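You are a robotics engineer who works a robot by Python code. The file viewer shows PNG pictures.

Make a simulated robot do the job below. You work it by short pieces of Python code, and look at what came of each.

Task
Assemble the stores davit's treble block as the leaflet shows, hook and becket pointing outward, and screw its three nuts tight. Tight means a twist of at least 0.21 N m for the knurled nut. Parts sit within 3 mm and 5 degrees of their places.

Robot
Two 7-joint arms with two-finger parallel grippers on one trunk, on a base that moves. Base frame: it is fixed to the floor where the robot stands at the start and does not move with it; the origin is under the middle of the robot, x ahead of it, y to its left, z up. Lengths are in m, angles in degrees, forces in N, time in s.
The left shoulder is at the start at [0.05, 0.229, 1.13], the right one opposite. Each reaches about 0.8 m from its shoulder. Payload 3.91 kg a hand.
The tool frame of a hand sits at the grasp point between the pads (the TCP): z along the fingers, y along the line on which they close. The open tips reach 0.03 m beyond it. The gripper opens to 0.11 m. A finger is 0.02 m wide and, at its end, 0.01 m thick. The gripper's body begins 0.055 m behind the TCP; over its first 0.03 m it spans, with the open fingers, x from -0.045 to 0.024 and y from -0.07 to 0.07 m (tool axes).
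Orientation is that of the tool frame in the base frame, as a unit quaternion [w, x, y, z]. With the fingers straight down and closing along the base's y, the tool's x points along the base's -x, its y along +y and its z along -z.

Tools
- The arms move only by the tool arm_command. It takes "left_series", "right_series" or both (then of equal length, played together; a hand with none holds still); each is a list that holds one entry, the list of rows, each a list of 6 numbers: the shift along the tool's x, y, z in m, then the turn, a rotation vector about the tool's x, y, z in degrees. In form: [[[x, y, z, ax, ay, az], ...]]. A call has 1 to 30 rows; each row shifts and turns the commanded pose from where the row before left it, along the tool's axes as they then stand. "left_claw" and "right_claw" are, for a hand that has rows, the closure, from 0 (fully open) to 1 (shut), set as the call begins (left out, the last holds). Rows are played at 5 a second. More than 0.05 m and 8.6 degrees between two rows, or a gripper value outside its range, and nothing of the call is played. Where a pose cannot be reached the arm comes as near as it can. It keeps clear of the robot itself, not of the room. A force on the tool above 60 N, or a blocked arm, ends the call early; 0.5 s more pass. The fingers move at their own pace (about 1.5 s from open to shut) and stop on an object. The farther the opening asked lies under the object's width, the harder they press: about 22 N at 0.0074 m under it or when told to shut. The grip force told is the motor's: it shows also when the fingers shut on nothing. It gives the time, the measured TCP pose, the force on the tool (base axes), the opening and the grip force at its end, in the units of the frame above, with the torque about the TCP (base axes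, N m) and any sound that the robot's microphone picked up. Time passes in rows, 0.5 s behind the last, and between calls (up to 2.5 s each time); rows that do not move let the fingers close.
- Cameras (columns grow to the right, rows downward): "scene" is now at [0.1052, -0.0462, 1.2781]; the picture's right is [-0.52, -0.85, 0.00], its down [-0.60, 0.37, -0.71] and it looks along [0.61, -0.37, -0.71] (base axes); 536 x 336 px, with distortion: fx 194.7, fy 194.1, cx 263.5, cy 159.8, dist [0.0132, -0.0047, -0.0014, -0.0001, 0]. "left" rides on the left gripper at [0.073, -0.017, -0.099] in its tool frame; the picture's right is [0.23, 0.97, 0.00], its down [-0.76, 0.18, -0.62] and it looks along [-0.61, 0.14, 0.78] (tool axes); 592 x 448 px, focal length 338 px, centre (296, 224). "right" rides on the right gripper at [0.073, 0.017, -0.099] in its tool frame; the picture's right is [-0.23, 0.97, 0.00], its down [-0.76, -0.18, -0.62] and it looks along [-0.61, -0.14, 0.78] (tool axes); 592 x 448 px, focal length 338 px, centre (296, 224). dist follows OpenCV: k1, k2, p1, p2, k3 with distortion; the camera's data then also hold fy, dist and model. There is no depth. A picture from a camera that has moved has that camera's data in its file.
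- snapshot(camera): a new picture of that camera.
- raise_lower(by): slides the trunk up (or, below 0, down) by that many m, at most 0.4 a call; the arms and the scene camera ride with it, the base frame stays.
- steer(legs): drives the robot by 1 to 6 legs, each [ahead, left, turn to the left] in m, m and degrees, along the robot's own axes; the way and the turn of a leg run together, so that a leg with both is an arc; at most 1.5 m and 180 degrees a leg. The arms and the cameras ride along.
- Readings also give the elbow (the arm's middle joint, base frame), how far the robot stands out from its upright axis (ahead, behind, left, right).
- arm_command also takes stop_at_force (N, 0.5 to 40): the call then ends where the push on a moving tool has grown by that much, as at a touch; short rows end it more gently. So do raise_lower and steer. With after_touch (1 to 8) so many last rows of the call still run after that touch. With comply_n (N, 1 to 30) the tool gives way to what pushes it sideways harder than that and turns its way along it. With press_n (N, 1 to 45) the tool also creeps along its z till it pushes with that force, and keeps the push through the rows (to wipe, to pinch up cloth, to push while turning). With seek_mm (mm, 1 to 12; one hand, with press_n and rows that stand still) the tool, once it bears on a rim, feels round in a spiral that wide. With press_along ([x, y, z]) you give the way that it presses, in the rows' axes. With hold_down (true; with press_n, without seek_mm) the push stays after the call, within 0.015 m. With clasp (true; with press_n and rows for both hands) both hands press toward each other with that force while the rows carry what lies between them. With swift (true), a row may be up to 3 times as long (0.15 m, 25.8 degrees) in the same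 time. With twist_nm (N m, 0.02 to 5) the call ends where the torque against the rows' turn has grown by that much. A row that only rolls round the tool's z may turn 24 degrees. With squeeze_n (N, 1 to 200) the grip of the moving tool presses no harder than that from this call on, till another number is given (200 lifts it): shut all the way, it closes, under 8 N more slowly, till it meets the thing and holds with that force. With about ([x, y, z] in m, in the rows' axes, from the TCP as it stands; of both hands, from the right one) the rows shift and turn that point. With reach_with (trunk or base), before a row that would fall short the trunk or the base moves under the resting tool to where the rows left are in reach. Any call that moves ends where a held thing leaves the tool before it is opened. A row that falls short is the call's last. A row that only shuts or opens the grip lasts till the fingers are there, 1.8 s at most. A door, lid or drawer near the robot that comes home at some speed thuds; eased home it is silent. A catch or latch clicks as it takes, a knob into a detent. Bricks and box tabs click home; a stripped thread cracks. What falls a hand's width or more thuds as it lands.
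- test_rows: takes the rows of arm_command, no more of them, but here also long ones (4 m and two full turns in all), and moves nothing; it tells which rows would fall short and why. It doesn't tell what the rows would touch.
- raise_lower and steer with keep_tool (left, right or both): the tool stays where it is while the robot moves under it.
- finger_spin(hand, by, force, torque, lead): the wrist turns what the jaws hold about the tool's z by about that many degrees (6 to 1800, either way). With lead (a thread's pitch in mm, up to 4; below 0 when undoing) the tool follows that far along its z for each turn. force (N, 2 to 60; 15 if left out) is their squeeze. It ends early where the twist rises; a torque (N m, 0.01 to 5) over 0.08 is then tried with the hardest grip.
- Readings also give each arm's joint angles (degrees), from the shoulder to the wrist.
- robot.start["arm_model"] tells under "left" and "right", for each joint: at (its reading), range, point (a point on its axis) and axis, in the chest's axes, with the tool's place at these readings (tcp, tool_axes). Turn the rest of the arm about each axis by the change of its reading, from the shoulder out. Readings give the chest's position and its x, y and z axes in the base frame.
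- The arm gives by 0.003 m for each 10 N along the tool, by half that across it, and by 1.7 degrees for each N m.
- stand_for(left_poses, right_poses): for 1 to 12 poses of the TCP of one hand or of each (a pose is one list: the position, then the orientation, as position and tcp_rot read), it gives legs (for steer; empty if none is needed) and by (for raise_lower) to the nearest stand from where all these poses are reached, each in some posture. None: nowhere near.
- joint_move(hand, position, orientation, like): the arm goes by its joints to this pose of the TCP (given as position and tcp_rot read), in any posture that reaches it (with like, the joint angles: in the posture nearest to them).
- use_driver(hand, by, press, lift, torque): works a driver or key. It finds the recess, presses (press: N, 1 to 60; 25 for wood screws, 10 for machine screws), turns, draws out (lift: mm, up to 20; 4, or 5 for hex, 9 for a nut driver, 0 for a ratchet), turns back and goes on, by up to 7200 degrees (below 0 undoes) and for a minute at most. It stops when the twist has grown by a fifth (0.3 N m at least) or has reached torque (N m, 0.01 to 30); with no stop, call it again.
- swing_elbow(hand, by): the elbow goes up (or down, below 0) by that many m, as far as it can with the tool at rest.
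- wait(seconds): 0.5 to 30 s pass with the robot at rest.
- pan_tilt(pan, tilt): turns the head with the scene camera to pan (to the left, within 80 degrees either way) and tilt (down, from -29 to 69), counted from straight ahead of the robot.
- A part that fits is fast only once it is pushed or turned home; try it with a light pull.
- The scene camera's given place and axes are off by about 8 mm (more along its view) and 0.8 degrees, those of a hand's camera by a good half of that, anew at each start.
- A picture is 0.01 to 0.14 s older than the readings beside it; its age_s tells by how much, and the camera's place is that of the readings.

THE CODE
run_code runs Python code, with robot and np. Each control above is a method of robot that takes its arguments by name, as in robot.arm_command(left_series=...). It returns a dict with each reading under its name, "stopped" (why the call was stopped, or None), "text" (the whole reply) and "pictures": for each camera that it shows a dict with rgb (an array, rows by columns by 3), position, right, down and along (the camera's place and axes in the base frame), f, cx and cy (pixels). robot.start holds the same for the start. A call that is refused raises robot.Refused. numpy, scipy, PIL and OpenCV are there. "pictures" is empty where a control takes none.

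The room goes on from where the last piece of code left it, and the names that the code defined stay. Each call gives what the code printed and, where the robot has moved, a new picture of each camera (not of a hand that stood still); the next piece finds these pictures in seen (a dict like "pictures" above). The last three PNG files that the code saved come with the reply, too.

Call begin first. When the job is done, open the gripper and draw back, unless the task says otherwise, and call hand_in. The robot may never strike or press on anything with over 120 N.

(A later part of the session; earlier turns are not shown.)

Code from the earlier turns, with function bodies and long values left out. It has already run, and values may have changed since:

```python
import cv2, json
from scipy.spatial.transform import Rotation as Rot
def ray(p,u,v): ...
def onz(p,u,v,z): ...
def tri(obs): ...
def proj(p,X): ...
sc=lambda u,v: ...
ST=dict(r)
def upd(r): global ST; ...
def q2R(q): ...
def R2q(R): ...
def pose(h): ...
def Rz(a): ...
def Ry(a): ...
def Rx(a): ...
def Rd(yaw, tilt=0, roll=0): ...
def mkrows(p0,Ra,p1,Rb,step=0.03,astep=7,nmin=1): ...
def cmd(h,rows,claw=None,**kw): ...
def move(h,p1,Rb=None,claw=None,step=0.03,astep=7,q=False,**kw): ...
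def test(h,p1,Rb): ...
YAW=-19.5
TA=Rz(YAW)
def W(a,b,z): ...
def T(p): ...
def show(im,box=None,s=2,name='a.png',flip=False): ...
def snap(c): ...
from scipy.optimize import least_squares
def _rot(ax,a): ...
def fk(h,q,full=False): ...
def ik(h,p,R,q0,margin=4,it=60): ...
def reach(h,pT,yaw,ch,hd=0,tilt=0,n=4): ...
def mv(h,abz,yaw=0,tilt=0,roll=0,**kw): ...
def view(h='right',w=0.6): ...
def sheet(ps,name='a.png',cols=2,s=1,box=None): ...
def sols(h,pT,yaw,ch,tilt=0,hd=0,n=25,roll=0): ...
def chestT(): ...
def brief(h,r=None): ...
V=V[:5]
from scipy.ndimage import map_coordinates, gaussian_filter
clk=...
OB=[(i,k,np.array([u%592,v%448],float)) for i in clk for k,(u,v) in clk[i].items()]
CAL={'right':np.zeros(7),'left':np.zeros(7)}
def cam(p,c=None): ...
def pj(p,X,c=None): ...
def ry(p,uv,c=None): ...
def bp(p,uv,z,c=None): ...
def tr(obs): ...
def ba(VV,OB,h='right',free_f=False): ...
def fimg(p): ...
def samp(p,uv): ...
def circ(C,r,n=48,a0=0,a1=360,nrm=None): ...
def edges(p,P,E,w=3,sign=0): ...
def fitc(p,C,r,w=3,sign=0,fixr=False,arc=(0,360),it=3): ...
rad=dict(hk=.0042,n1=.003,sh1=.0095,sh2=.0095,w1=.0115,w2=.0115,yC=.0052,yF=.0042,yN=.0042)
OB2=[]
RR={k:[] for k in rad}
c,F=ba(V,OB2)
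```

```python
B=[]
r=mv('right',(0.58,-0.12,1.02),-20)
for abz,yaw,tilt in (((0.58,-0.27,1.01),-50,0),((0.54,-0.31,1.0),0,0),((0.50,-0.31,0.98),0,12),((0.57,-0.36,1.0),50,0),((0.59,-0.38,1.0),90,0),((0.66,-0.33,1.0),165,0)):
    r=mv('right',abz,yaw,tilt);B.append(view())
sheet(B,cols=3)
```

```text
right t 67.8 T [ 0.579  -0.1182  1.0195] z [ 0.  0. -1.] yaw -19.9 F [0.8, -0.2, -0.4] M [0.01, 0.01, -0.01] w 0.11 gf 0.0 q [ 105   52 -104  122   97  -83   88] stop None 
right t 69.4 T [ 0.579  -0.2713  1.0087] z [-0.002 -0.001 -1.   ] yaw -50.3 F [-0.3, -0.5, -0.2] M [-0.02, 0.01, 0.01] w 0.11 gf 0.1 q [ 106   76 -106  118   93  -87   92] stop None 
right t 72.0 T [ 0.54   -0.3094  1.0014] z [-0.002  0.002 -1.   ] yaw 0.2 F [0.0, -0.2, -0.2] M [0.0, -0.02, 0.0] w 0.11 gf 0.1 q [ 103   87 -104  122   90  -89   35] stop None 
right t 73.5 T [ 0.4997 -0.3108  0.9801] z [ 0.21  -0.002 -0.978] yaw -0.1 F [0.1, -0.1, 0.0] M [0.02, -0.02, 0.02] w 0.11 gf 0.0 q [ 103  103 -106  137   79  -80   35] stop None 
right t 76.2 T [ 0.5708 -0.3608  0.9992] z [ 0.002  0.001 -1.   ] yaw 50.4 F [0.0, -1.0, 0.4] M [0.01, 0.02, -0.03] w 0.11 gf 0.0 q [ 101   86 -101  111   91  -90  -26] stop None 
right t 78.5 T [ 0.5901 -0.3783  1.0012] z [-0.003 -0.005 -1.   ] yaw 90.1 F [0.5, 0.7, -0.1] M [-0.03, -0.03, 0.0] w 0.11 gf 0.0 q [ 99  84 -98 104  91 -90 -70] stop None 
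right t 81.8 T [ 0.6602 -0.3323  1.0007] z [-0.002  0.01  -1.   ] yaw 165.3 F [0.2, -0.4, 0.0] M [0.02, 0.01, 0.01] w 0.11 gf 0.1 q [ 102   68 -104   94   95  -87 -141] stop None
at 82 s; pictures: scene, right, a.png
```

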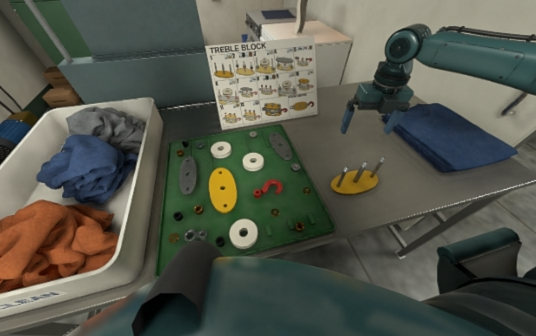

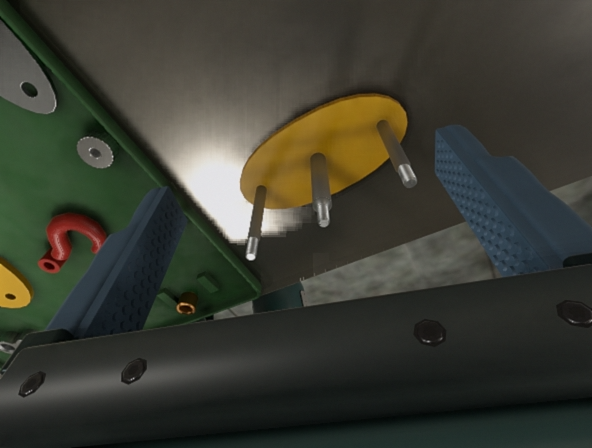

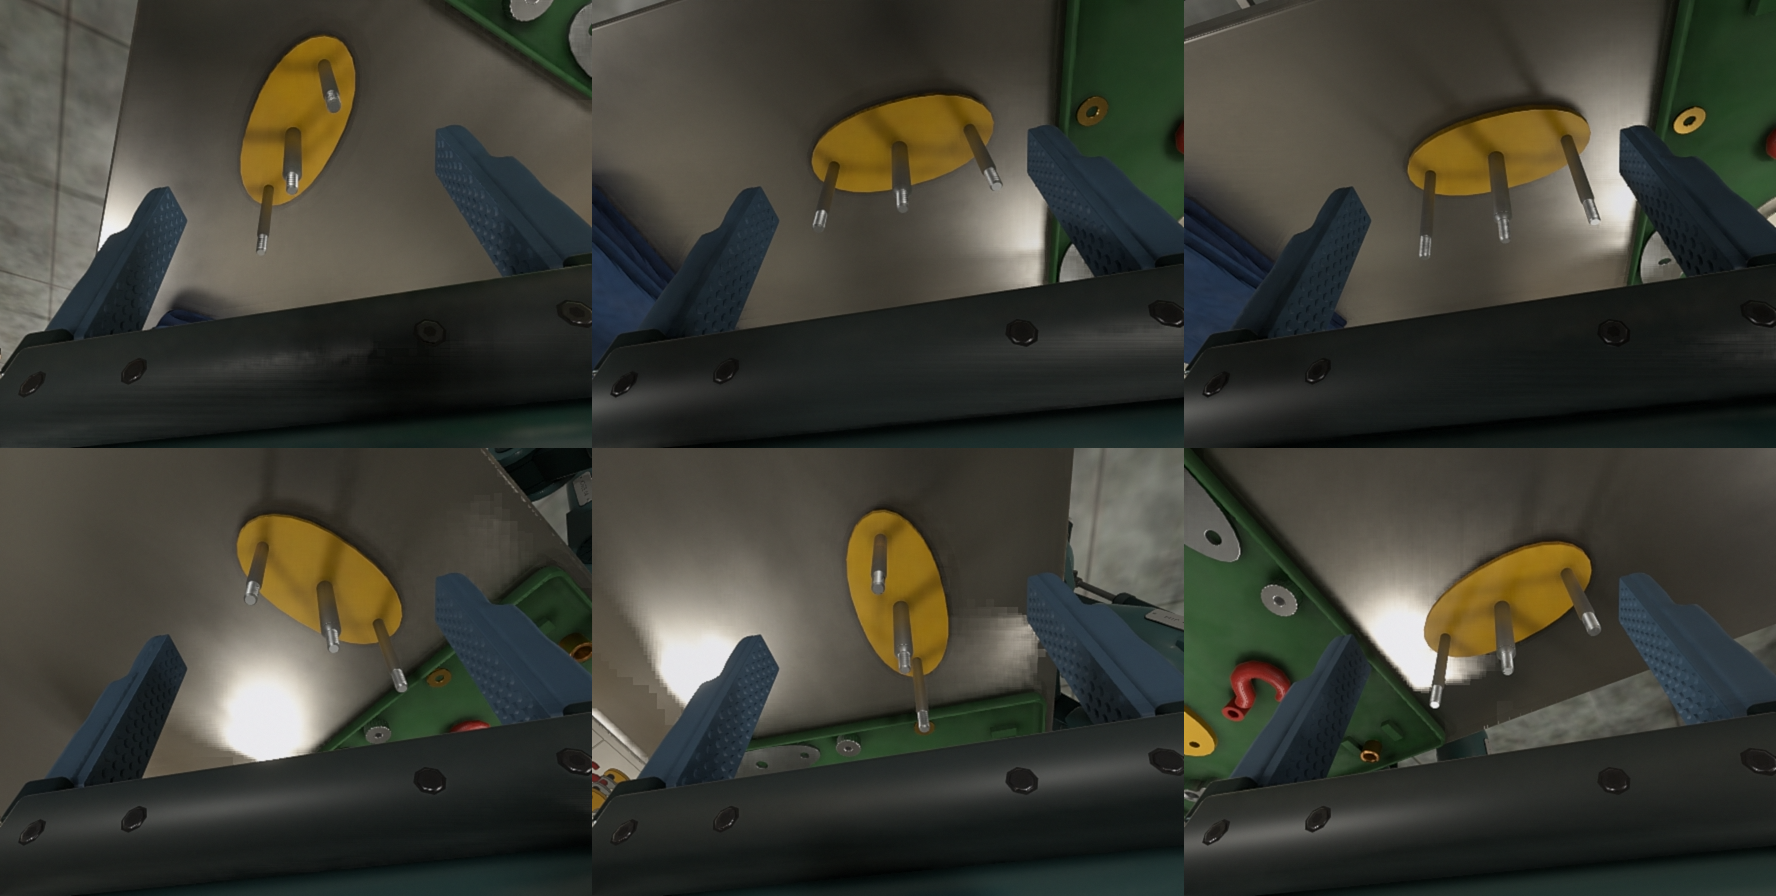

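```python
tips={0:dict(L=(334,105),C=(292,189),R=(261,250)),1:dict(L=(996,186),C=(902,207),R=(819,226)),2:dict(L=(1595,221),C=(1504,238),R=(1425,254)),3:dict(L=(402,688),C=(334,648),R=(250,599)),4:dict(L=(924,727),C=(904,665),R=(878,589)),5:dict(L=(1435,705),C=(1508,671),R=(1594,631))}
PT={}
for k in 'LCR':
    PT[k],e=tr([(B[i],(tips[i][k][0]%592,tips[i][k][1]%448)) for i in tips]);print(k,PT[k],e)
def crop(p,uv,hw=20,s=8,curves=(),pts=()):
    M=np.array([[s,0,-s*(uv[0]-hw)],[0,s,-s*(uv[1]-hw)]],float)
    im=cv2.warpAffine(p['rgb'],M,(int(2*hw*s),int(2*hw*s)),flags=cv2.INTER_CUBIC)
    for c in curves:
        q=pj(p,c)@M[:,:2].T+M[:,2]
        for a in q: cv2.circle(im,(int(round(a[0])),int(round(a[1]))),1,(255,0,255),-1)
    for X in pts:
        a=pj(p,X)@M[:,:2].T+M[:,2];cv2.drawMarker(im,(int(round(a[0])),int(round(a[1]))),(0,255,255),cv2.MARKER_CROSS,9)
    return im
sheet([crop(B[i],pj(B[i],PT[k]-[0,0,0.008]),18,8,[circ(PT[k],.004,20)[0]],[PT[k]]) for k in 'LCR' for i in range(6)],cols=6)
```

```text
L [ 0.5917 -0.2545  0.916 ] [0.4 0.7 0.9 0.9 2.4 2.2]
C [ 0.5955 -0.3144  0.9147] [0.6 0.5 0.9 1.4 3.1 2.6]
R [ 0.5993 -0.3732  0.9146] [0.2 0.7 1.4 1.7 0.9 2. ]
at 82 s; pictures: a.png
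```

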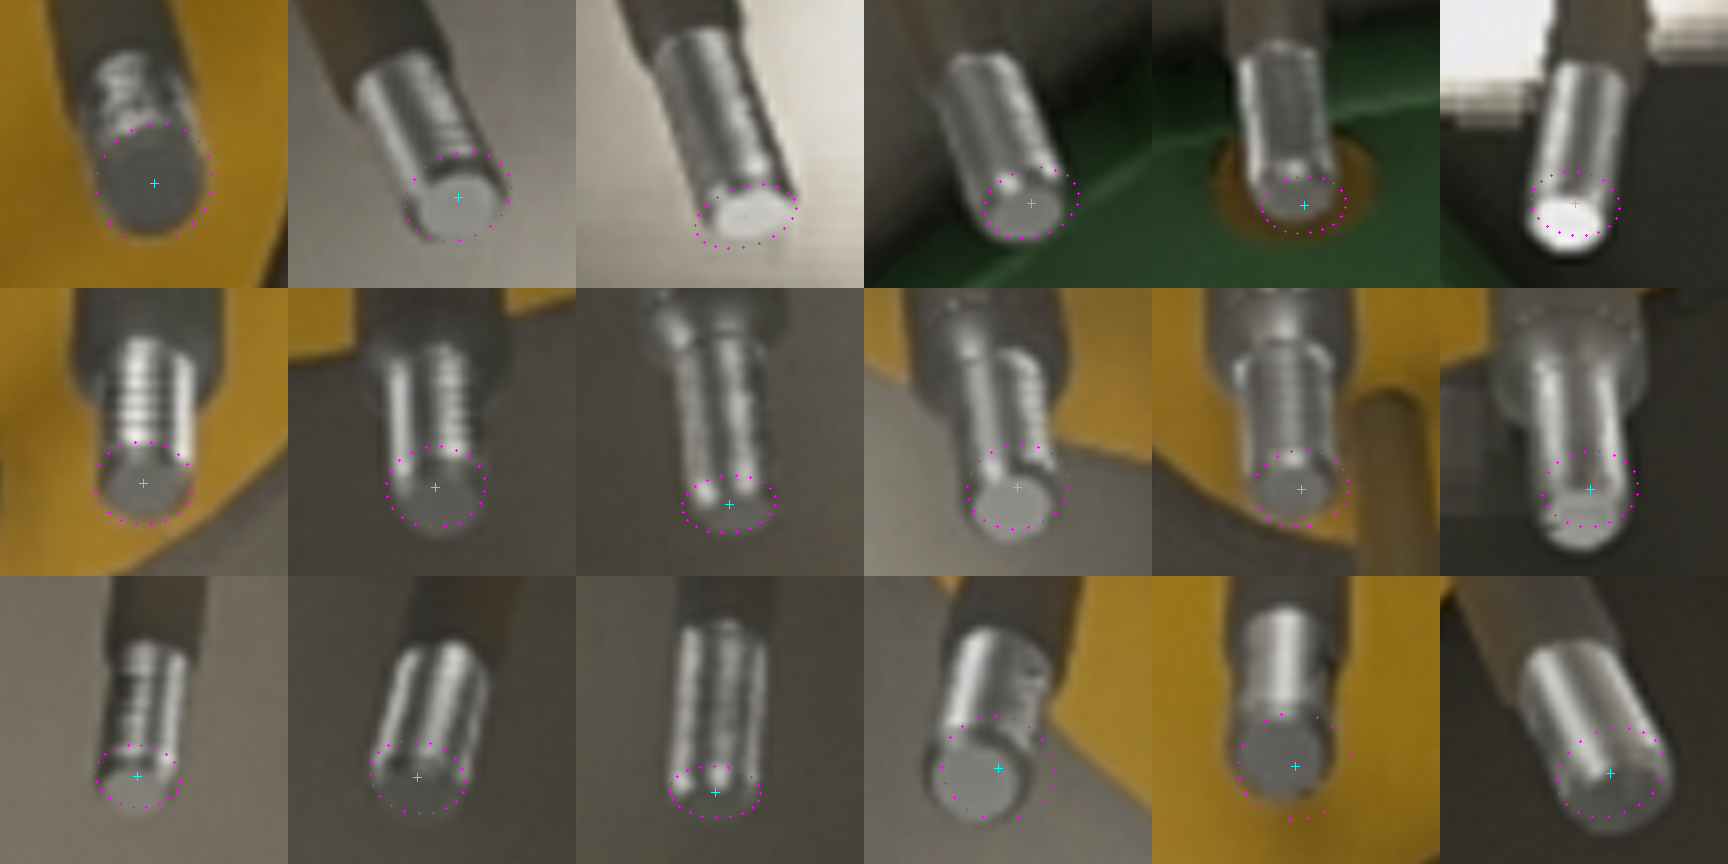

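```python
fine={'L':[(150,186),(459,207),(750,214),(1021,207),(1298,195),(1567,223)],'C':[(143,488),(438,501),(728,509),(1013,508),(1292,487),(1580,521)],'R':[(135,787),(420,786),(716,797),(978,779),(1280,758),(1612,792)]}
OB3=[]
for k in 'LCR':
    for i in range(6):
        uv=pj(B[i],PT[k]-[0,0,0.008])-18+np.array(fine[k][i])%288/8
        OB3.append((len(V)+i,k,uv))
for k in 'LCR': print(k,tr([(B[i-len(V)],uv) for i,kk,uv in OB3 if kk==k]))
VV=V+B
c3,F3=ba(VV,OB2+OB3)
for k in F3:print(k,F3[k])
c4,F4=ba(VV,[o for o in OB2+OB3 if o[0]>=5])
for k in F4:print(k,F4[k])
```

```text
L (array([ 0.5918, -0.2545,  0.9164]), array([0.3, 0.5, 0.7, 0.8, 1.3, 1.7]))
C (array([ 0.5956, -0.3143,  0.9162]), array([0.3, 0.3, 0.8, 0.9, 1.4, 1.9]))
R (array([ 0.5996, -0.3734,  0.9156]), array([0.3, 0.6, 0.6, 1. , 1. , 1.3]))
rms 0.7967143790848726 cal mm [-2.5477 -1.9528  5.6017] deg [ 0.403   0.2459 -0.317 ] f -7.424009001469623e-10
0 [ 0.78 -0.11] [0.33 0.15] | 1 [-0.95  0.43] [0.23 0.2 ] | 2 [ 0.49 -0.78] [0.43 0.23] | 3 [-0.34 -0.37] [0.57 0.4 ] | 4 [-0.26  1.56] [0.35 0.4 ] | 5 [ 0.33 -0.25] [0.17 0.18] | 6 [0.03 0.64] [0.35 0.62] | 7 [ 0.32 -0.61] [0.35 0.28] | 8 [-0.6   0.43] [0.32 0.32] | 9 [-0.09 -0.12] [0.58 0.27] | 10 [-1.74  0.08] [0.2  0.46] | 11 [0.38 0.22] [0.27 0.35] | 12 [ 0.27 -0.09] [0.08 0.2 ] | 13 [-0.53 -0.33] [0.41 0.34] | 14 [-0.38  0.68] [0.49 0.16] | 15 [ 0.67 -0.41] [0.27 0.42] | 16 [0.29 1.59] [0.07 0.15] | 17 [ 0.17 -2.62] [0.17 0.31] | 
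C [ 0.5958 -0.3141  0.9155]
L [ 0.5919 -0.2543  0.9158]
R [ 0.5997 -0.3735  0.915 ]
hk [ 0.6227 -0.0091  0.8393]
n1 [ 0.693  -0.1534  0.8346]
sh1 [0.5166 0.0505 0.8381]
sh2 [ 0.7515 -0.0234  0.837 ]
w1 [ 0.6018 -0.1557  0.8256]
w2 [ 0.5567 -0.0441  0.8246]
yC [0.6658 0.0874 0.8347]
yF [0.7253 0.0881 0.8369]
yN [0.6063 0.0865 0.8328]
rms 0.747747113476604 cal mm [-2.1974 -2.4177  5.7779] deg [ 0.2777  0.1672 -0.366 ] f 3.2944970151778205e-09
5 [ 0.4  -0.01] [0.16 0.16] | 6 [0.06 0.54] [0.27 0.15] | 7 [ 0.14 -0.54] [0.23 0.34] | 8 [-0.57  0.37] [0.13 0.48] | 9 [ 0.   -0.03] [0.7  0.16] | 10 [-1.6  -0.15] [0.28 0.63] | 11 [ 0.36 -0.08] [0.29 0.28] | 12 [ 0.22 -0.14] [0.08 0.22] | 13 [-0.55 -0.33] [0.43 0.3 ] | 14 [-0.39  0.7 ] [0.48 0.19] | 15 [ 0.66 -0.37] [0.27 0.4 ] | 16 [0.25 1.61] [0.07 0.15] | 17 [ 0.18 -2.59] [0.13 0.35] | 
C [ 0.5958 -0.3141  0.9156]
L [ 0.5919 -0.2543  0.9158]
R [ 0.5997 -0.3734  0.9151]
hk [ 0.6227 -0.0089  0.8398]
n1 [ 0.6927 -0.153   0.8344]
sh1 [0.5167 0.0504 0.8384]
sh2 [ 0.7517 -0.0237  0.8359]
w1 [ 0.6017 -0.1547  0.8266]
w2 [ 0.5568 -0.0438  0.8249]
yC [0.6659 0.0873 0.8355]
yF [0.7252 0.0881 0.8377]
yN [0.6064 0.0866 0.8334]
at 82 s; pictures: none, as the robot has not moved
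```

```python
CAL['right']=c3;F=F3
U=[]
r=mv('right',(0.62,-0.15,1.02),90)
for abz,yaw,tilt in (((0.54,0.06,0.96),90,0),((0.50,0.12,0.96),30,0),((0.62,0.11,0.97),60,0),((0.72,0.08,0.97),40,10),((0.76,0.0,0.97),70,5),((0.72,-0.12,0.96),0,5)):
    r=mv('right',abz,yaw,tilt);U.append(view())
sheet(U,cols=3)
```

```text
right t 85.1 T [ 0.6195 -0.1482  1.0186] z [ 0.005 -0.011 -1.   ] yaw 89.9 F [0.6, 0.0, 0.3] M [0.02, 0.01, 0.02] w 0.11 gf 0.1 q [ 103   53 -102  113   96  -86  -31] stop None 
right t 87.1 T [0.5403 0.0605 0.9614] z [-0.004  0.005 -1.   ] yaw 89.8 F [-0.7, -0.3, 0.0] M [-0.01, 0.0, -0.01] w 0.11 gf 0.0 q [  95   18 -103  114   90  -77    6] stop None 
right t 89.8 T [0.5013 0.1209 0.9609] z [-0.001  0.002 -1.   ] yaw 29.8 F [-0.3, 1.1, -0.2] M [0.03, 0.01, -0.02] w 0.11 gf 0.0 q [  94    6 -101  111   90  -78   75] stop None 
right t 91.8 T [0.6199 0.1096 0.9712] z [-0.007 -0.004 -1.   ] yaw 59.8 F [0.4, 0.1, 0.3] M [0.0, 0.02, 0.0] w 0.11 gf 0.1 q [  94    8 -100   90   94  -81   22] stop None 
right t 93.7 T [0.7174 0.0794 0.9693] z [ 0.132  0.11  -0.985] yaw 40.1 F [-0.4, -0.4, 0.2] M [-0.01, 0.0, 0.0] w 0.11 gf 0.1 q [ 92  12 -99  79  88 -73  28] stop None 
right t 95.7 T [0.7613 0.0004 0.9687] z [ 0.037  0.087 -0.995] yaw 70.1 F [0.8, 0.3, -0.3] M [0.0, -0.02, -0.03] w 0.11 gf 0.2 q [ 90  18 -97  68  94 -78 -20] stop None 
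right t 98.7 T [ 0.7205 -0.1205  0.9593] z [ 0.083  0.    -0.997] yaw 0.1 F [0.6, -0.4, -0.1] M [0.02, 0.01, 0.03] w 0.11 gf 0.1 q [  94   39 -102   90   89  -77   52] stop None
at 99 s; pictures: scene, right, a.png
```

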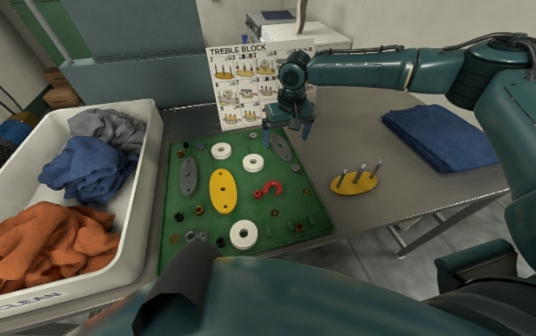

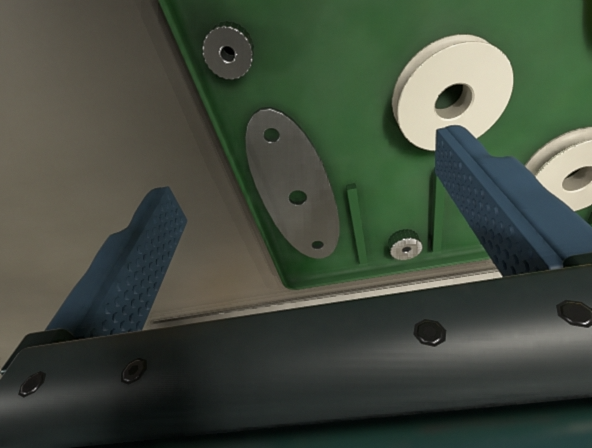

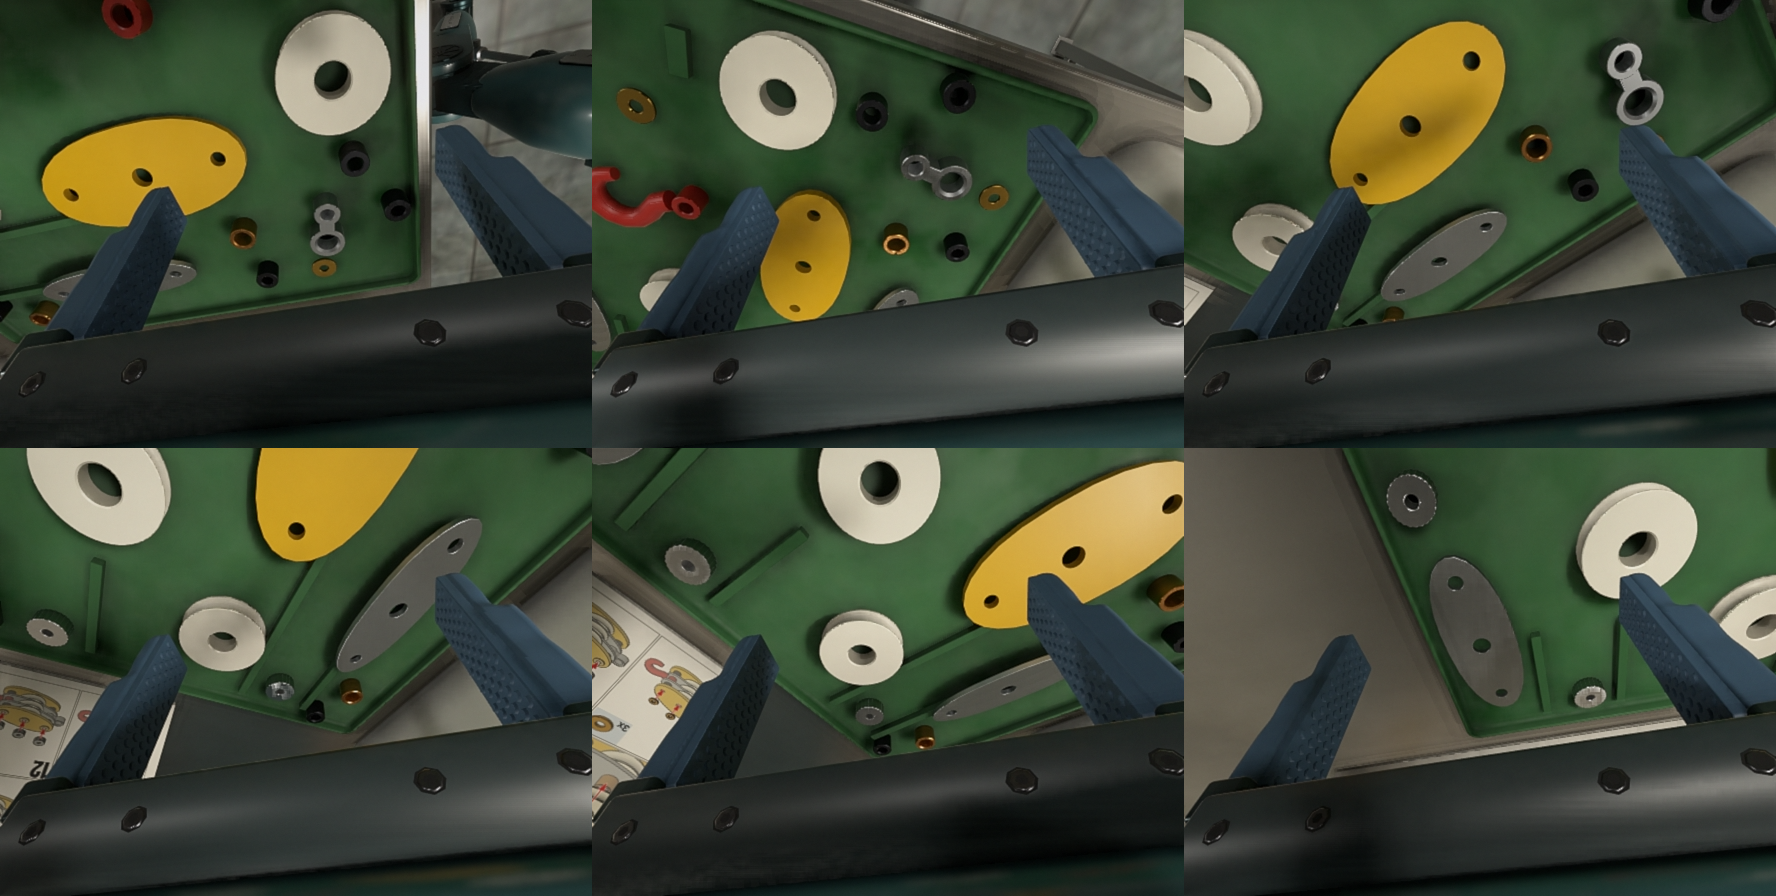

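```python
def tu(lst,VV=U): return tr([(VV[i],(u%592,v%448)) for i,u,v in lst])
cl=dict(sp2=[(0,354,163),(1,871,114)],sp1=[(0,397,209),(1,959,96)],sp3=[(0,267,279),(1,956,251),(2,1582,189)],bu2=[(0,243,238),(1,896,244),(2,1536,148)],
bkS=[(0,327,214),(1,914,167),(2,1625,60)],bkB=[(0,327,243),(1,952,183),(2,1639,103)],w3=[(0,324,268),(1,993,197)],
g2N=[(0,177,272),(1,900,302),(2,1486,226),(3,455,545)],g2C=[(2,1439,261),(3,398,610),(4,1008,690)],g2F=[(2,1399,291),(3,355,659),(4,951,712)],
sh3=[(3,222,639),(4,861,652),(2,1274,244)],n3=[(3,279,692),(4,869,716)],n2=[(3,47,632),(4,687,565),(5,1590,697)],sp4=[(3,316,718),(4,882,750)],bu3=[(3,351,697),(4,925,743),(0,42,317)])
for k in cl: F[k],e=tu(cl[k]);print(k,F[k],e)
for k,l in dict(g1N=[(V[0],(261,158)),(V[1],(831-592,187)),(U[5],(271,135)),(V[5],(53,41))],g1C=[(V[0],(284,211)),(V[1],(856-592,235)),(U[5],(298,198))],g1F=[(V[0],(303,254)),(V[1],(876-592,274)),(U[5],(317,245))],bu1=[(V[5],(458,34)),(V[9],(645-592,560-448)),(V[11],(195,1140-896))]).items():
    F[k],e=tr(l);print(k,F[k],e)
sheet([crop(U[1],(345,175),60,6),crop(U[0],(340,200),75,4.8),crop(U[3],(330,225),90,4),crop(U[5],(300,180),90,4)],cols=2)
```

```text
sp2 [0.5112 0.1097 0.8379] [0.5 0.5]
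sp1 [0.4834 0.1588 0.8374] [0.3 0.3]
sp3 [0.6058 0.2126 0.8371] [1.  0.3 1. ]
bu2 [0.6112 0.1592 0.8387] [0.6 0.5 0.5]
bkS [0.5373 0.1484 0.841 ] [0.4 0.1 0.3]
bkB [0.5427 0.1801 0.8386] [0.4 0.2 0.5]
w3 [0.5518 0.2228 0.8256] [0.4 0.4]
g2N [0.6882 0.1897 0.8332] [1.7 1.  0.3 1. ]
g2C [0.7485 0.1904 0.8343] [0.7 0.7 0.7]
g2F [0.8087 0.1911 0.8342] [0.7 1.1 0.4]
sh3 [0.8369 0.0749 0.8363] [0.2 0.2 0.4]
n3 [0.8797 0.1477 0.8366] [0.1 0.1]
n2 [ 0.8929 -0.0533  0.8327] [0.4 0.5 0.6]
sp4 [0.8991 0.2011 0.8403] [0.1 0.1]
bu3 [0.8548 0.2194 0.8359] [2.1 1.4 2. ]
g1N [ 0.7525 -0.1443  0.8281] [0.4 1.  2.3 1. ]
g1C [ 0.8216 -0.1414  0.8153] [0.9 0.4 1.3]
g1F [ 0.884  -0.1355  0.8151] [0.8 0.7 1.5]
bu1 [ 0.4981 -0.0924  0.838 ] [0.3 0.4 0.5]
at 99 s; pictures: a.png
```

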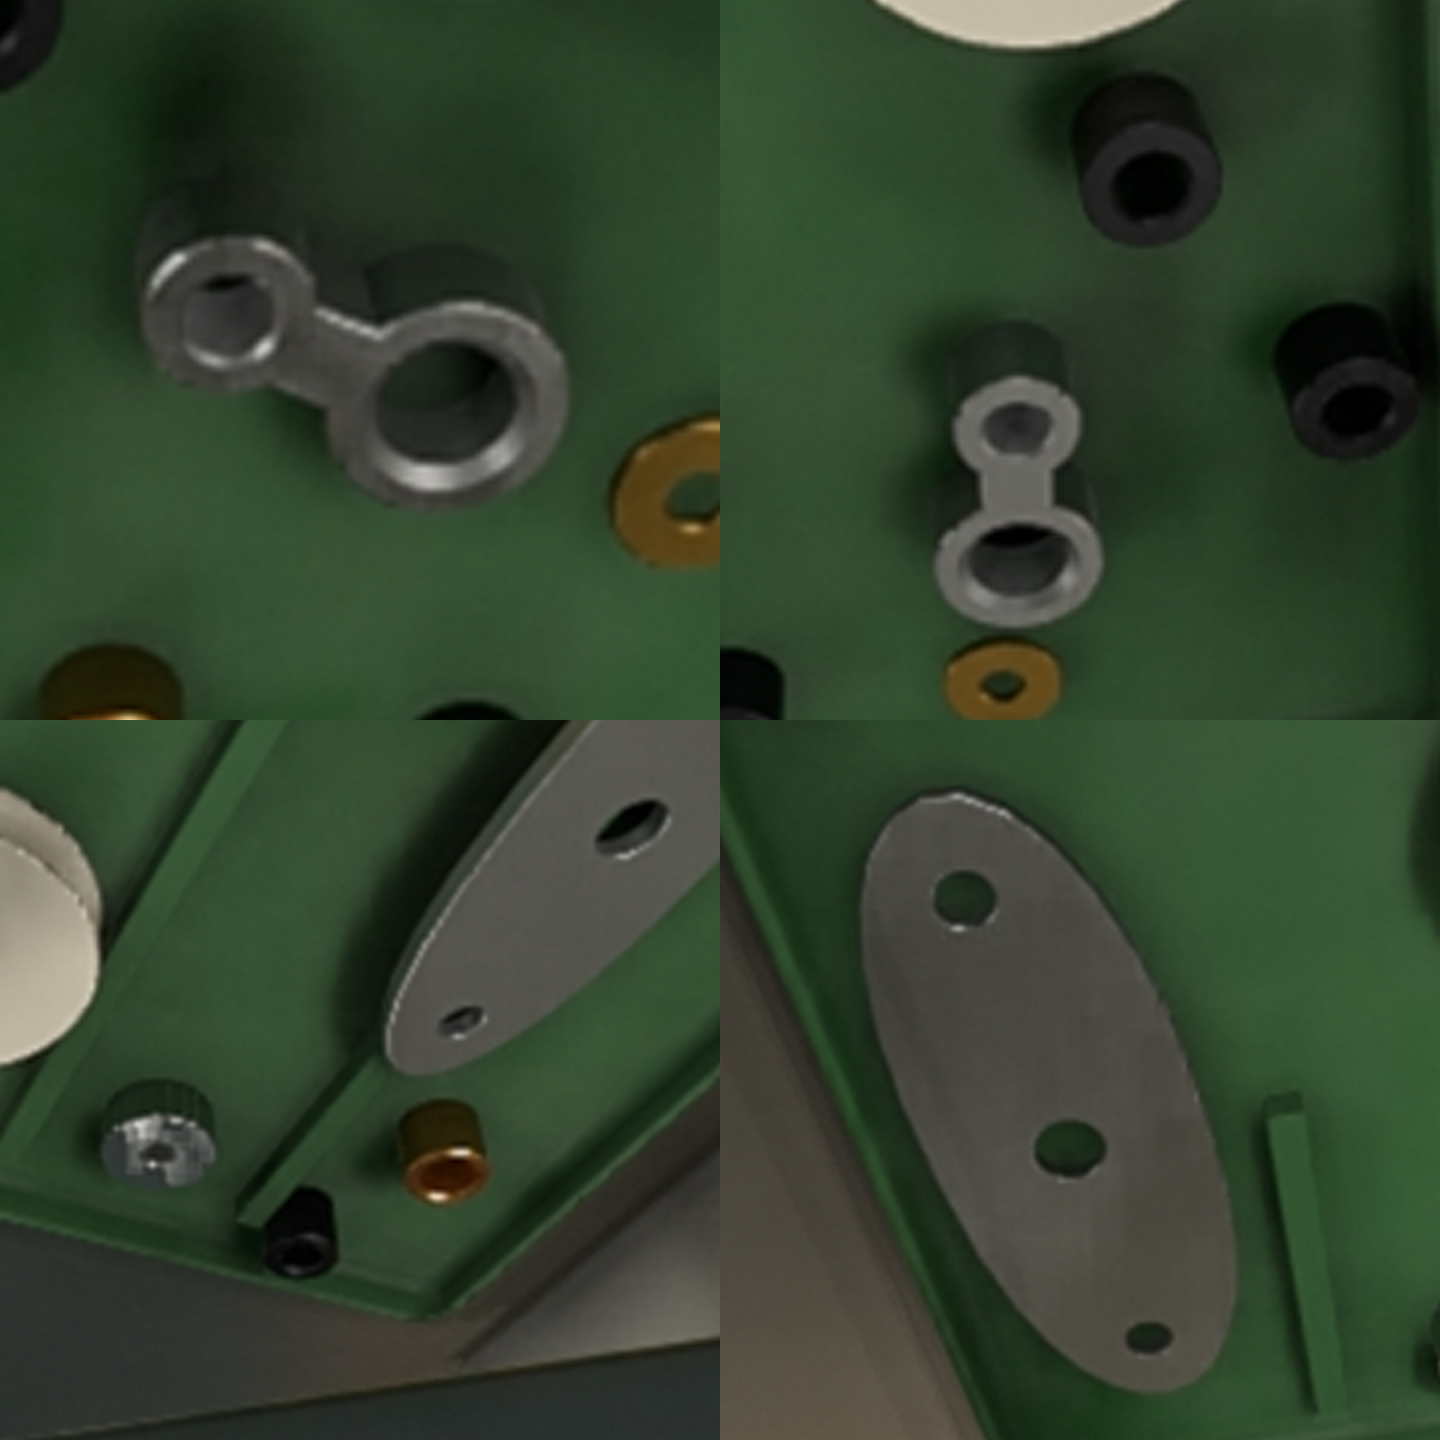

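```python
def mount(ps):
    t=np.mean([p['tR'].T@(p['position']-p['tp']) for p in ps],0)
    R=Rot.from_matrix([p['tR'].T@np.array([p['right'],p['down'],p['along']]).T for p in ps]).mean().as_matrix();return t,R
MT={'right':mount(V+B+U)};print(MT)
def tool(p):
    t,Rm=MT[p['h']];cam(p);R=p['Rc']@Rm.T;return TA.T@(p['position']-R@t),TA.T@R
def t2w(p,X): o,R=tool(p);return o+np.asarray(X)@R.T
def w2t(p,X): o,R=tool(p);return (np.asarray(X)-o)@R
def fing(p,w):
    L=[]
    for s in(-1,1):
        L+= [np.linspace([-.01,s*w/2,.03],[.01,s*w/2,.03],21),np.linspace([-.01,s*w/2,.03],[-.01,s*w/2,0],31),np.linspace([.01,s*w/2,.03],[.01,s*w/2,0],31)]
    return t2w(p,np.vstack(L))
def still(h,n=2,claw=None,**kw): return cmd(h,[[0]*6]*n,claw,**kw)
r=mv('right',(0.60,-0.05,0.97),60)
G=[view()];ws=[ST['right_grip_width']]
for cl_ in (0.7,1.0):
    still('right',3,cl_);G.append(view());ws.append(ST['right_grip_width']);brief('right')
sheet([crop(G[0],(160,215),50,7,[fing(G[0],ws[0])]),crop(G[0],(450,160),50,7,[fing(G[0],ws[0])]),crop(G[1],(290,190),70,5,[fing(G[1],ws[1])]),crop(G[2],(290,190),50,7,[fing(G[2],ws[2])])],cols=2)
```

```text
{'right': (array([ 0.0731,  0.0167, -0.0984]), array([[-0.2273, -0.7612, -0.6073],
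       [ 0.9738, -0.178 , -0.1413],
       [-0.0006, -0.6236,  0.7818]]))}
right t 101.4 T [ 0.5998 -0.049   0.9709] z [-0.003 -0.005 -1.   ] yaw 59.8 F [-0.6, 0.7, -0.1] M [0.02, -0.01, 0.0] w 0.11 gf 0.1 q [  93   37 -100  113   89  -82   16] stop None 
right t 104.4 T [ 0.5999 -0.0495  0.9709] z [-0.005 -0.004 -1.   ] yaw 59.5 F [0.2, 0.3, -0.4] M [0.0, 0.02, 0.02] w 0.0329 gf 0.1 q [  93   37 -100  113   89  -82   16] stop None 
right t 106.2 T [ 0.5999 -0.0495  0.9709] z [-0.005 -0.004 -1.   ] yaw 59.5 F [-1.3, 0.5, -0.6] M [0.0, -0.01, 0.0] w 0.0 gf 17.3 q [  93   37 -100  113   89  -82   16] stop None
at 106 s; pictures: scene, right, a.png
```

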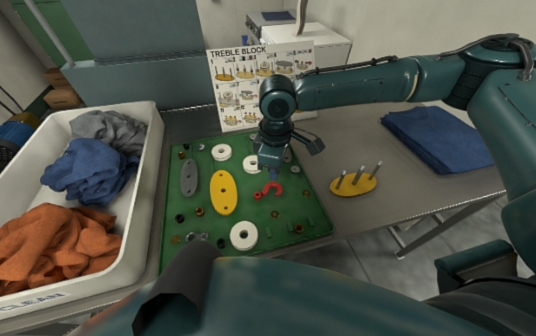

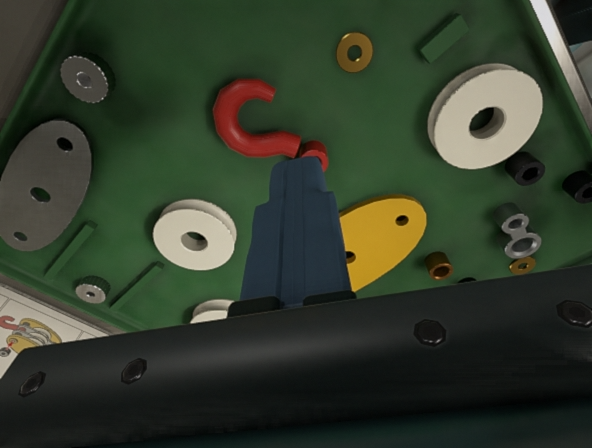

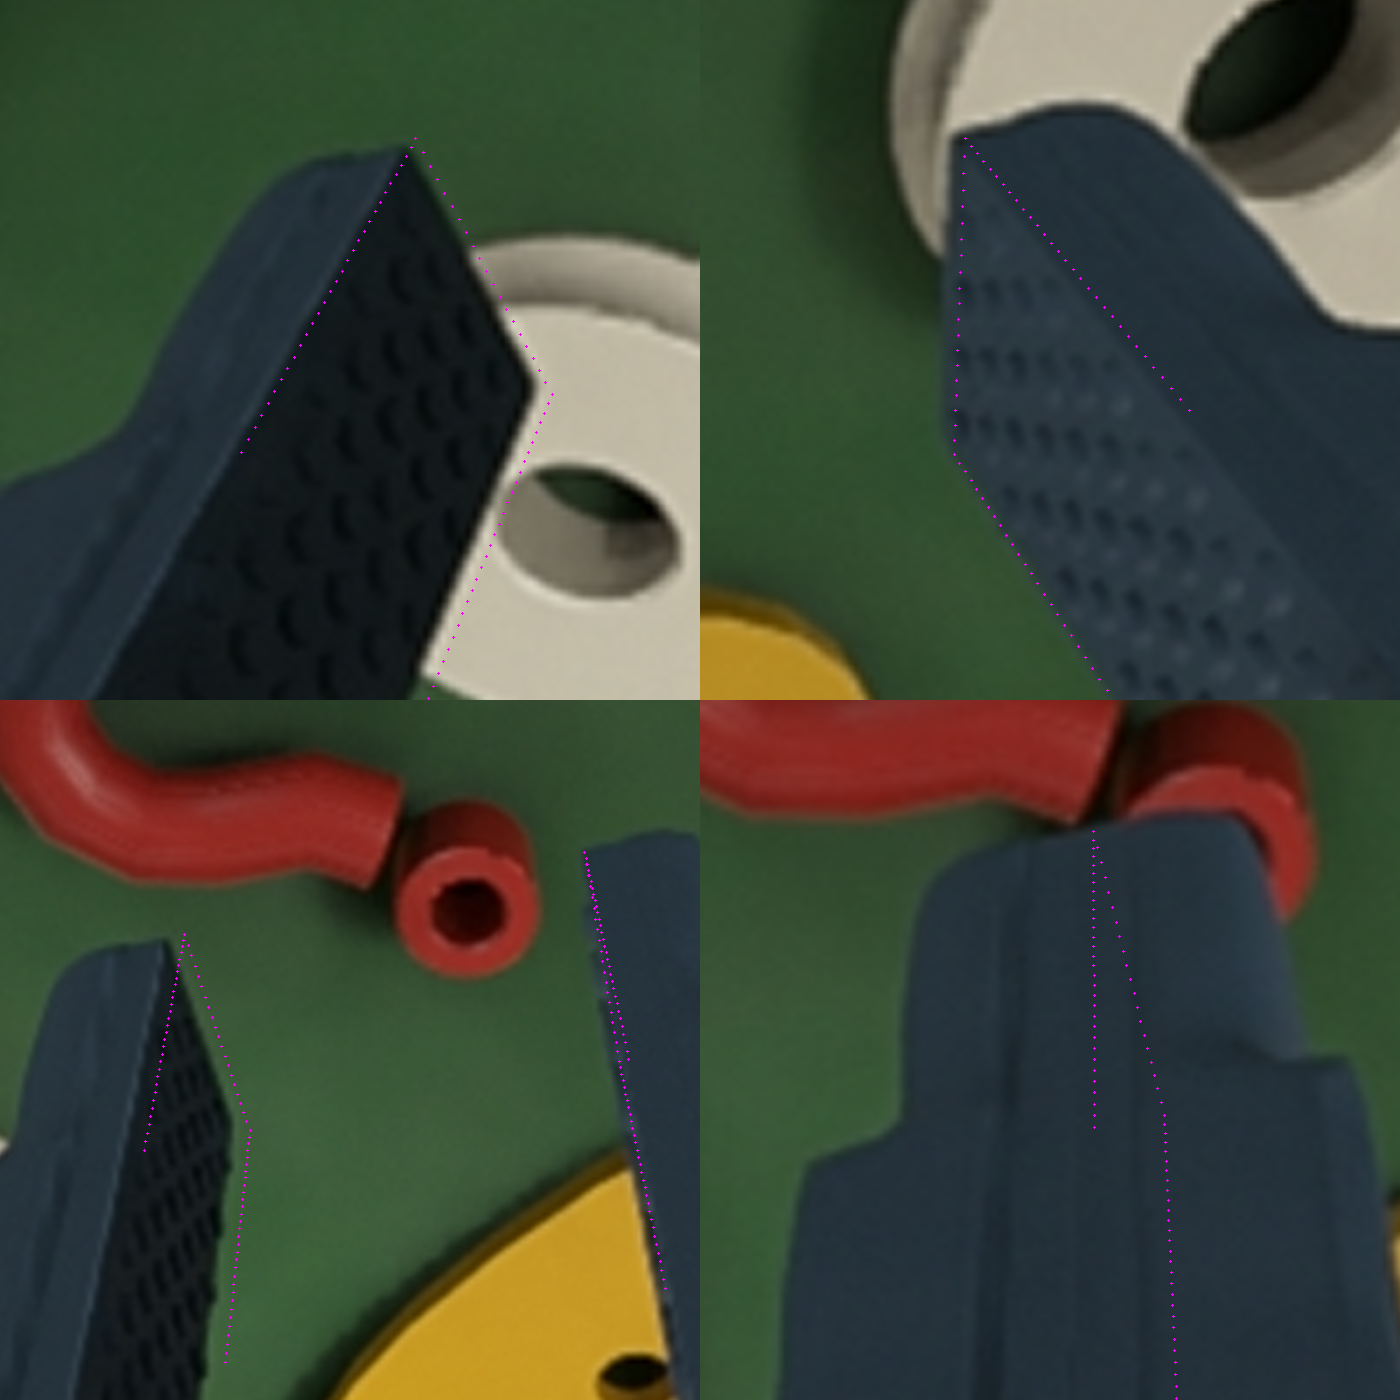

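```python
FO=[(G[0],(1,-.055),(168.3,185.9)),(G[0],(-1,-.055),(186.6,220)),(G[0],(1,.055),(436.1,129.3)),(G[0],(-1,.055),(434.7,172.9)),(G[1],(1,-.01645),(253.4,168)),(G[1],(-1,-.01645),(266.4,203)),(G[1],(1,.01645),(336.8,150.4))]
def ba2(VV,OB,FO,h='right',wf=1.5):
    names=sorted(set(o[1] for o in OB));X0=np.array([tr([(VV[i],uv) for i,k,uv in OB if k==n])[0] for n in names])
    cnt={i:sum(o[0]==i for o in OB) for i in set(o[0] for o in OB)}
    def res(x):
        c=np.r_[x[:6],0];X=x[7:].reshape(-1,3)
        return np.r_[np.concatenate([(pj(VV[i],X[names.index(k)],c if VV[i]['h']==h else None)-uv)*(3/cnt[i])**.3 for i,k,uv in OB]),np.concatenate([wf*(pj(p,t2w(p,[s*x[6],y,.03]),c)-uv) for p,(s,y),uv in FO])]
    s=least_squares(res,np.r_[CAL[h][:6],0.01,X0.ravel()],loss='soft_l1',x_scale=0.001)
    e=res(s.x);print('rms',e.std(),'cal',s.x[:3]*1000,np.degrees(s.x[3:6]),'hw',s.x[6],np.round(e[-2*len(FO):]/wf,1))
    return np.r_[s.x[:6],0],dict(zip(names,s.x[7:].reshape(-1,3)))
c5,F5=ba2(VV,OB2+OB3,FO);CAL['right']=c5;F.update(F5)
for k in F5:print(k,F5[k])
r=mv('right',(0.65,-0.09,0.90),60)
for i in range(2):
    cmd('right',[[0,0,0.01,0,0,0]]);brief('right')
    still('right');brief('right')
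r=cmd('right',[[0,0,0.002,0,0,0]]*17,stop_at_force=3);brief('right');print(r['text'])
```

```text
rms 0.7918640316538518 cal [-0.98   -1.314   5.9852] [ 0.5571 -0.0863 -0.2559] hw 0.009375564326303952 [-0.1 -0.4  0.1 -0.2  0.   0.6  0.4 -0.4  1.8 -0.5  1.5  1.4 -1.7  0.5]
C [ 0.5957 -0.3139  0.9158]
L [ 0.5922 -0.2543  0.9159]
R [ 0.5994 -0.3732  0.9154]
hk [ 0.6227 -0.0091  0.8392]
n1 [ 0.6926 -0.1535  0.8346]
sh1 [0.5167 0.0508 0.8376]
sh2 [ 0.7514 -0.0237  0.8369]
w1 [ 0.6014 -0.1557  0.8256]
w2 [ 0.5566 -0.0438  0.8244]
yC [0.6661 0.0873 0.8343]
yF [0.7257 0.0878 0.8366]
yN [0.6066 0.0865 0.8324]
right t 107.5 T [ 0.6509 -0.09    0.8996] z [-0.003  0.003 -1.   ] yaw 60.2 F [1.0, -0.4, 0.8] M [-0.04, -0.01, 0.02] w 0.0 gf 17.4 q [  85   39 -103  100   84  -75    2] stop None 
right t 108.2 T [ 0.6521 -0.0902  0.8907] z [-0.003  0.003 -1.   ] yaw 60.1 F [0.5, -0.1, -0.4] M [0.0, -0.01, -0.01] w 0.0 gf 17.2 q [  84   39 -103  100   82  -74    2] stop None 
right t 108.7 T [ 0.652  -0.0902  0.8906] z [-0.003  0.003 -1.   ] yaw 60.1 F [0.4, 0.6, -0.8] M [0.02, 0.01, -0.01] w 0.0 gf 17.1 q [  84   39 -103  100   82  -74    2] stop None 
right t 109.3 T [ 0.6515 -0.0894  0.8796] z [-0.003  0.003 -1.   ] yaw 60.1 F [0.6, 0.1, -0.5] M [0.01, 0.02, 0.01] w 0.0 gf 17.5 q [  83   38 -104   99   82  -73    2] stop None 
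right t 109.7 T [ 0.6513 -0.0892  0.8797] z [-0.003  0.003 -1.   ] yaw 60.1 F [0.2, -0.2, 0.3] M [0.0, 0.01, -0.02] w 0.0 gf 17.3 q [  83   38 -104   99   82  -73    2] stop None 
right t 111.7 T [ 0.6509 -0.0883  0.8704] z [-0.003  0.003 -1.   ] yaw 60.1 F [-0.9, 0.2, -0.5] M [-0.01, 0.04, 0.0] w 0.0 gf 17.0 q [  82   38 -104   98   81  -72    2] stop stopped in row 7 (right hand): the force on the tool changed by as much as was asked; the commanded pose now lies on the row's line, as far along as the tool got 
clock: 111.7
left_position: [0.5343, 0.1618, 1.26]
left_tcp_rot: [0.0, 0.171, 0.985, 0.001]
left_wrist_force: [-0.6, -0.1, -0.2]
left_ft_torque: [0.03, -0.01, 0.0]
left_grip_width: 0.1101
left_grip_force: 0.0
left_joint angles: [158.0, 64.1, -109.0, 123.1, -41.8, 109.9, -117.5]
left_elbow: [0.4838, 0.4315, 1.3336]
right_position: [0.5841, -0.3005, 0.8704]
right_tcp_rot: [0.0, -0.347, 0.938, 0.002]
right_wrist_force: [-0.9, 0.2, -0.5]
right_ft_torque: [-0.01, 0.04, 0.0]
right_grip_width: 0.0
right_grip_force: 17.0
right_joint angles: [81.8, 38.1, -103.8, 98.2, 80.7, -72.3, 2.4]
right_elbow: [0.3613, -0.4811, 1.1513]
right joints allow a turn about the tool's z of: [170.0, -170.0]
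trunk travel left (down, up): [-0.416, 0.087]
robot x, y, heading: [0.2098, -0.0013, -19.3]
stands out: [0.512, 0.295, 0.566, 0.472]
chest position: [0.2113, 0.0005, 1.1959]
chest axes: [[0.9434, -0.3316, 0.0001], [0.3316, 0.9434, 0.0], [-0.0001, 0.0001, 1.0]]
head pan, tilt: [-15.0, 48.1]
stopped in row 7 (right hand): the force on the tool changed by as much as was asked; the commanded pose now lies on the row's line, as far along as the tool got
at 112 s; pictures: scene, right
```

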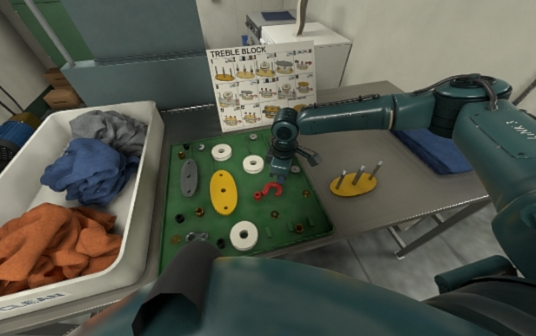

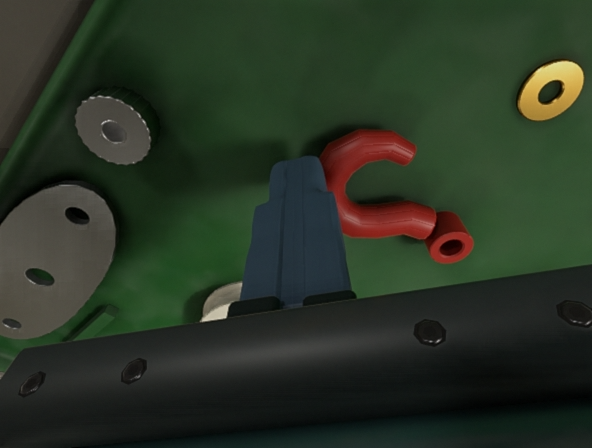

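```python
print(bp(V[5],(292,186),0.8392), bp(dict(seen['right'],h='right'),(451,247),0.8392))
r=mv('right',(0.65,-0.09,0.90),60)
r=mv('right',(0.565,-0.105,0.90),60)
r=mv('right',(0.565,-0.105,0.866),60)
r=cmd('right',[[0,0,0.001,0,0,0]]*22,stop_at_force=3);brief('right')
upd(robot.wait(seconds=1));brief('right')
for i in range(3):
    cmd('right',[[0,0,0.001,0,0,0]]+[[0]*6]*3);brief('right')
r=mv('right',(0.565,-0.105,0.90),60)
```

```text
[ 0.6233 -0.0082  0.8392] [ 0.6229 -0.0076  0.8392]
right t 112.3 T [ 0.649  -0.0906  0.9002] z [ 0.01   0.001 -1.   ] yaw 60.1 F [-0.3, 0.4, -0.1] M [-0.02, 0.03, 0.0] w 0.0 gf 17.5 q [  84   40 -102  101   82  -75    3] stop None 
right t 113.5 T [ 0.5649 -0.1058  0.9005] z [-0.007 -0.001 -1.   ] yaw 60.2 F [0.5, -1.0, -0.7] M [-0.03, 0.01, 0.0] w 0.0 gf 17.4 q [  83   49 -104  120   77  -77   13] stop None 
right t 114.2 T [ 0.5651 -0.104   0.865 ] z [-0.    -0.003 -1.   ] yaw 60.1 F [0.0, -0.1, 0.1] M [0.0, 0.01, -0.01] w 0.0 gf 17.5 q [  79   47 -105  118   72  -73   14] stop None 
right t 117.6 T [ 0.5667 -0.1049  0.8549] z [-0.    -0.003 -1.   ] yaw 60.1 F [0.0, -0.1, 0.0] M [0.01, 0.0, 0.01] w 0.0 gf 17.8 q [  78   47 -106  116   71  -72   14] stop stopped in row 14 (right hand): the force on the tool changed by as much as was asked; the commanded pose now lies on the row's line, as far along as the tool got 
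right t 118.6 T [ 0.5667 -0.1048  0.8549] z [ 0.001 -0.004 -1.   ] yaw 60.1 F [-0.4, -0.3, 0.5] M [-0.03, -0.01, 0.03] w 0.0 gf 17.8 q [  78   47 -106  116   71  -72   14] stop None 
right t 119.4 T [ 0.5667 -0.1048  0.8549] z [ 0.003 -0.003 -1.   ] yaw 60.1 F [0.7, -1.0, 2.7] M [0.03, 0.01, 0.0] w 0.0 gf 17.9 q [  78   47 -106  116   70  -72   14] stop None 
right t 120.3 T [ 0.5667 -0.1048  0.8549] z [ 0.003 -0.003 -1.   ] yaw 60.1 F [-1.0, -1.5, 4.8] M [0.04, 0.04, -0.01] w 0.0 gf 16.8 q [  78   47 -106  116   70  -72   14] stop None 
right t 121.2 T [ 0.5667 -0.1048  0.8549] z [ 0.003 -0.003 -1.   ] yaw 60.1 F [-1.2, -0.6, 6.7] M [0.03, 0.02, -0.02] w 0.0 gf 17.7 q [  78   47 -106  116   70  -72   14] stop None 
right t 122.0 T [ 0.5634 -0.1046  0.8973] z [ 0.002  0.007 -1.   ] yaw 59.6 F [0.9, 0.1, 0.6] M [0.04, 0.0, 0.02] w 0.0 gf 16.6 q [  82   49 -102  121   75  -76   14] stop None
at 122 s; pictures: scene, right
```

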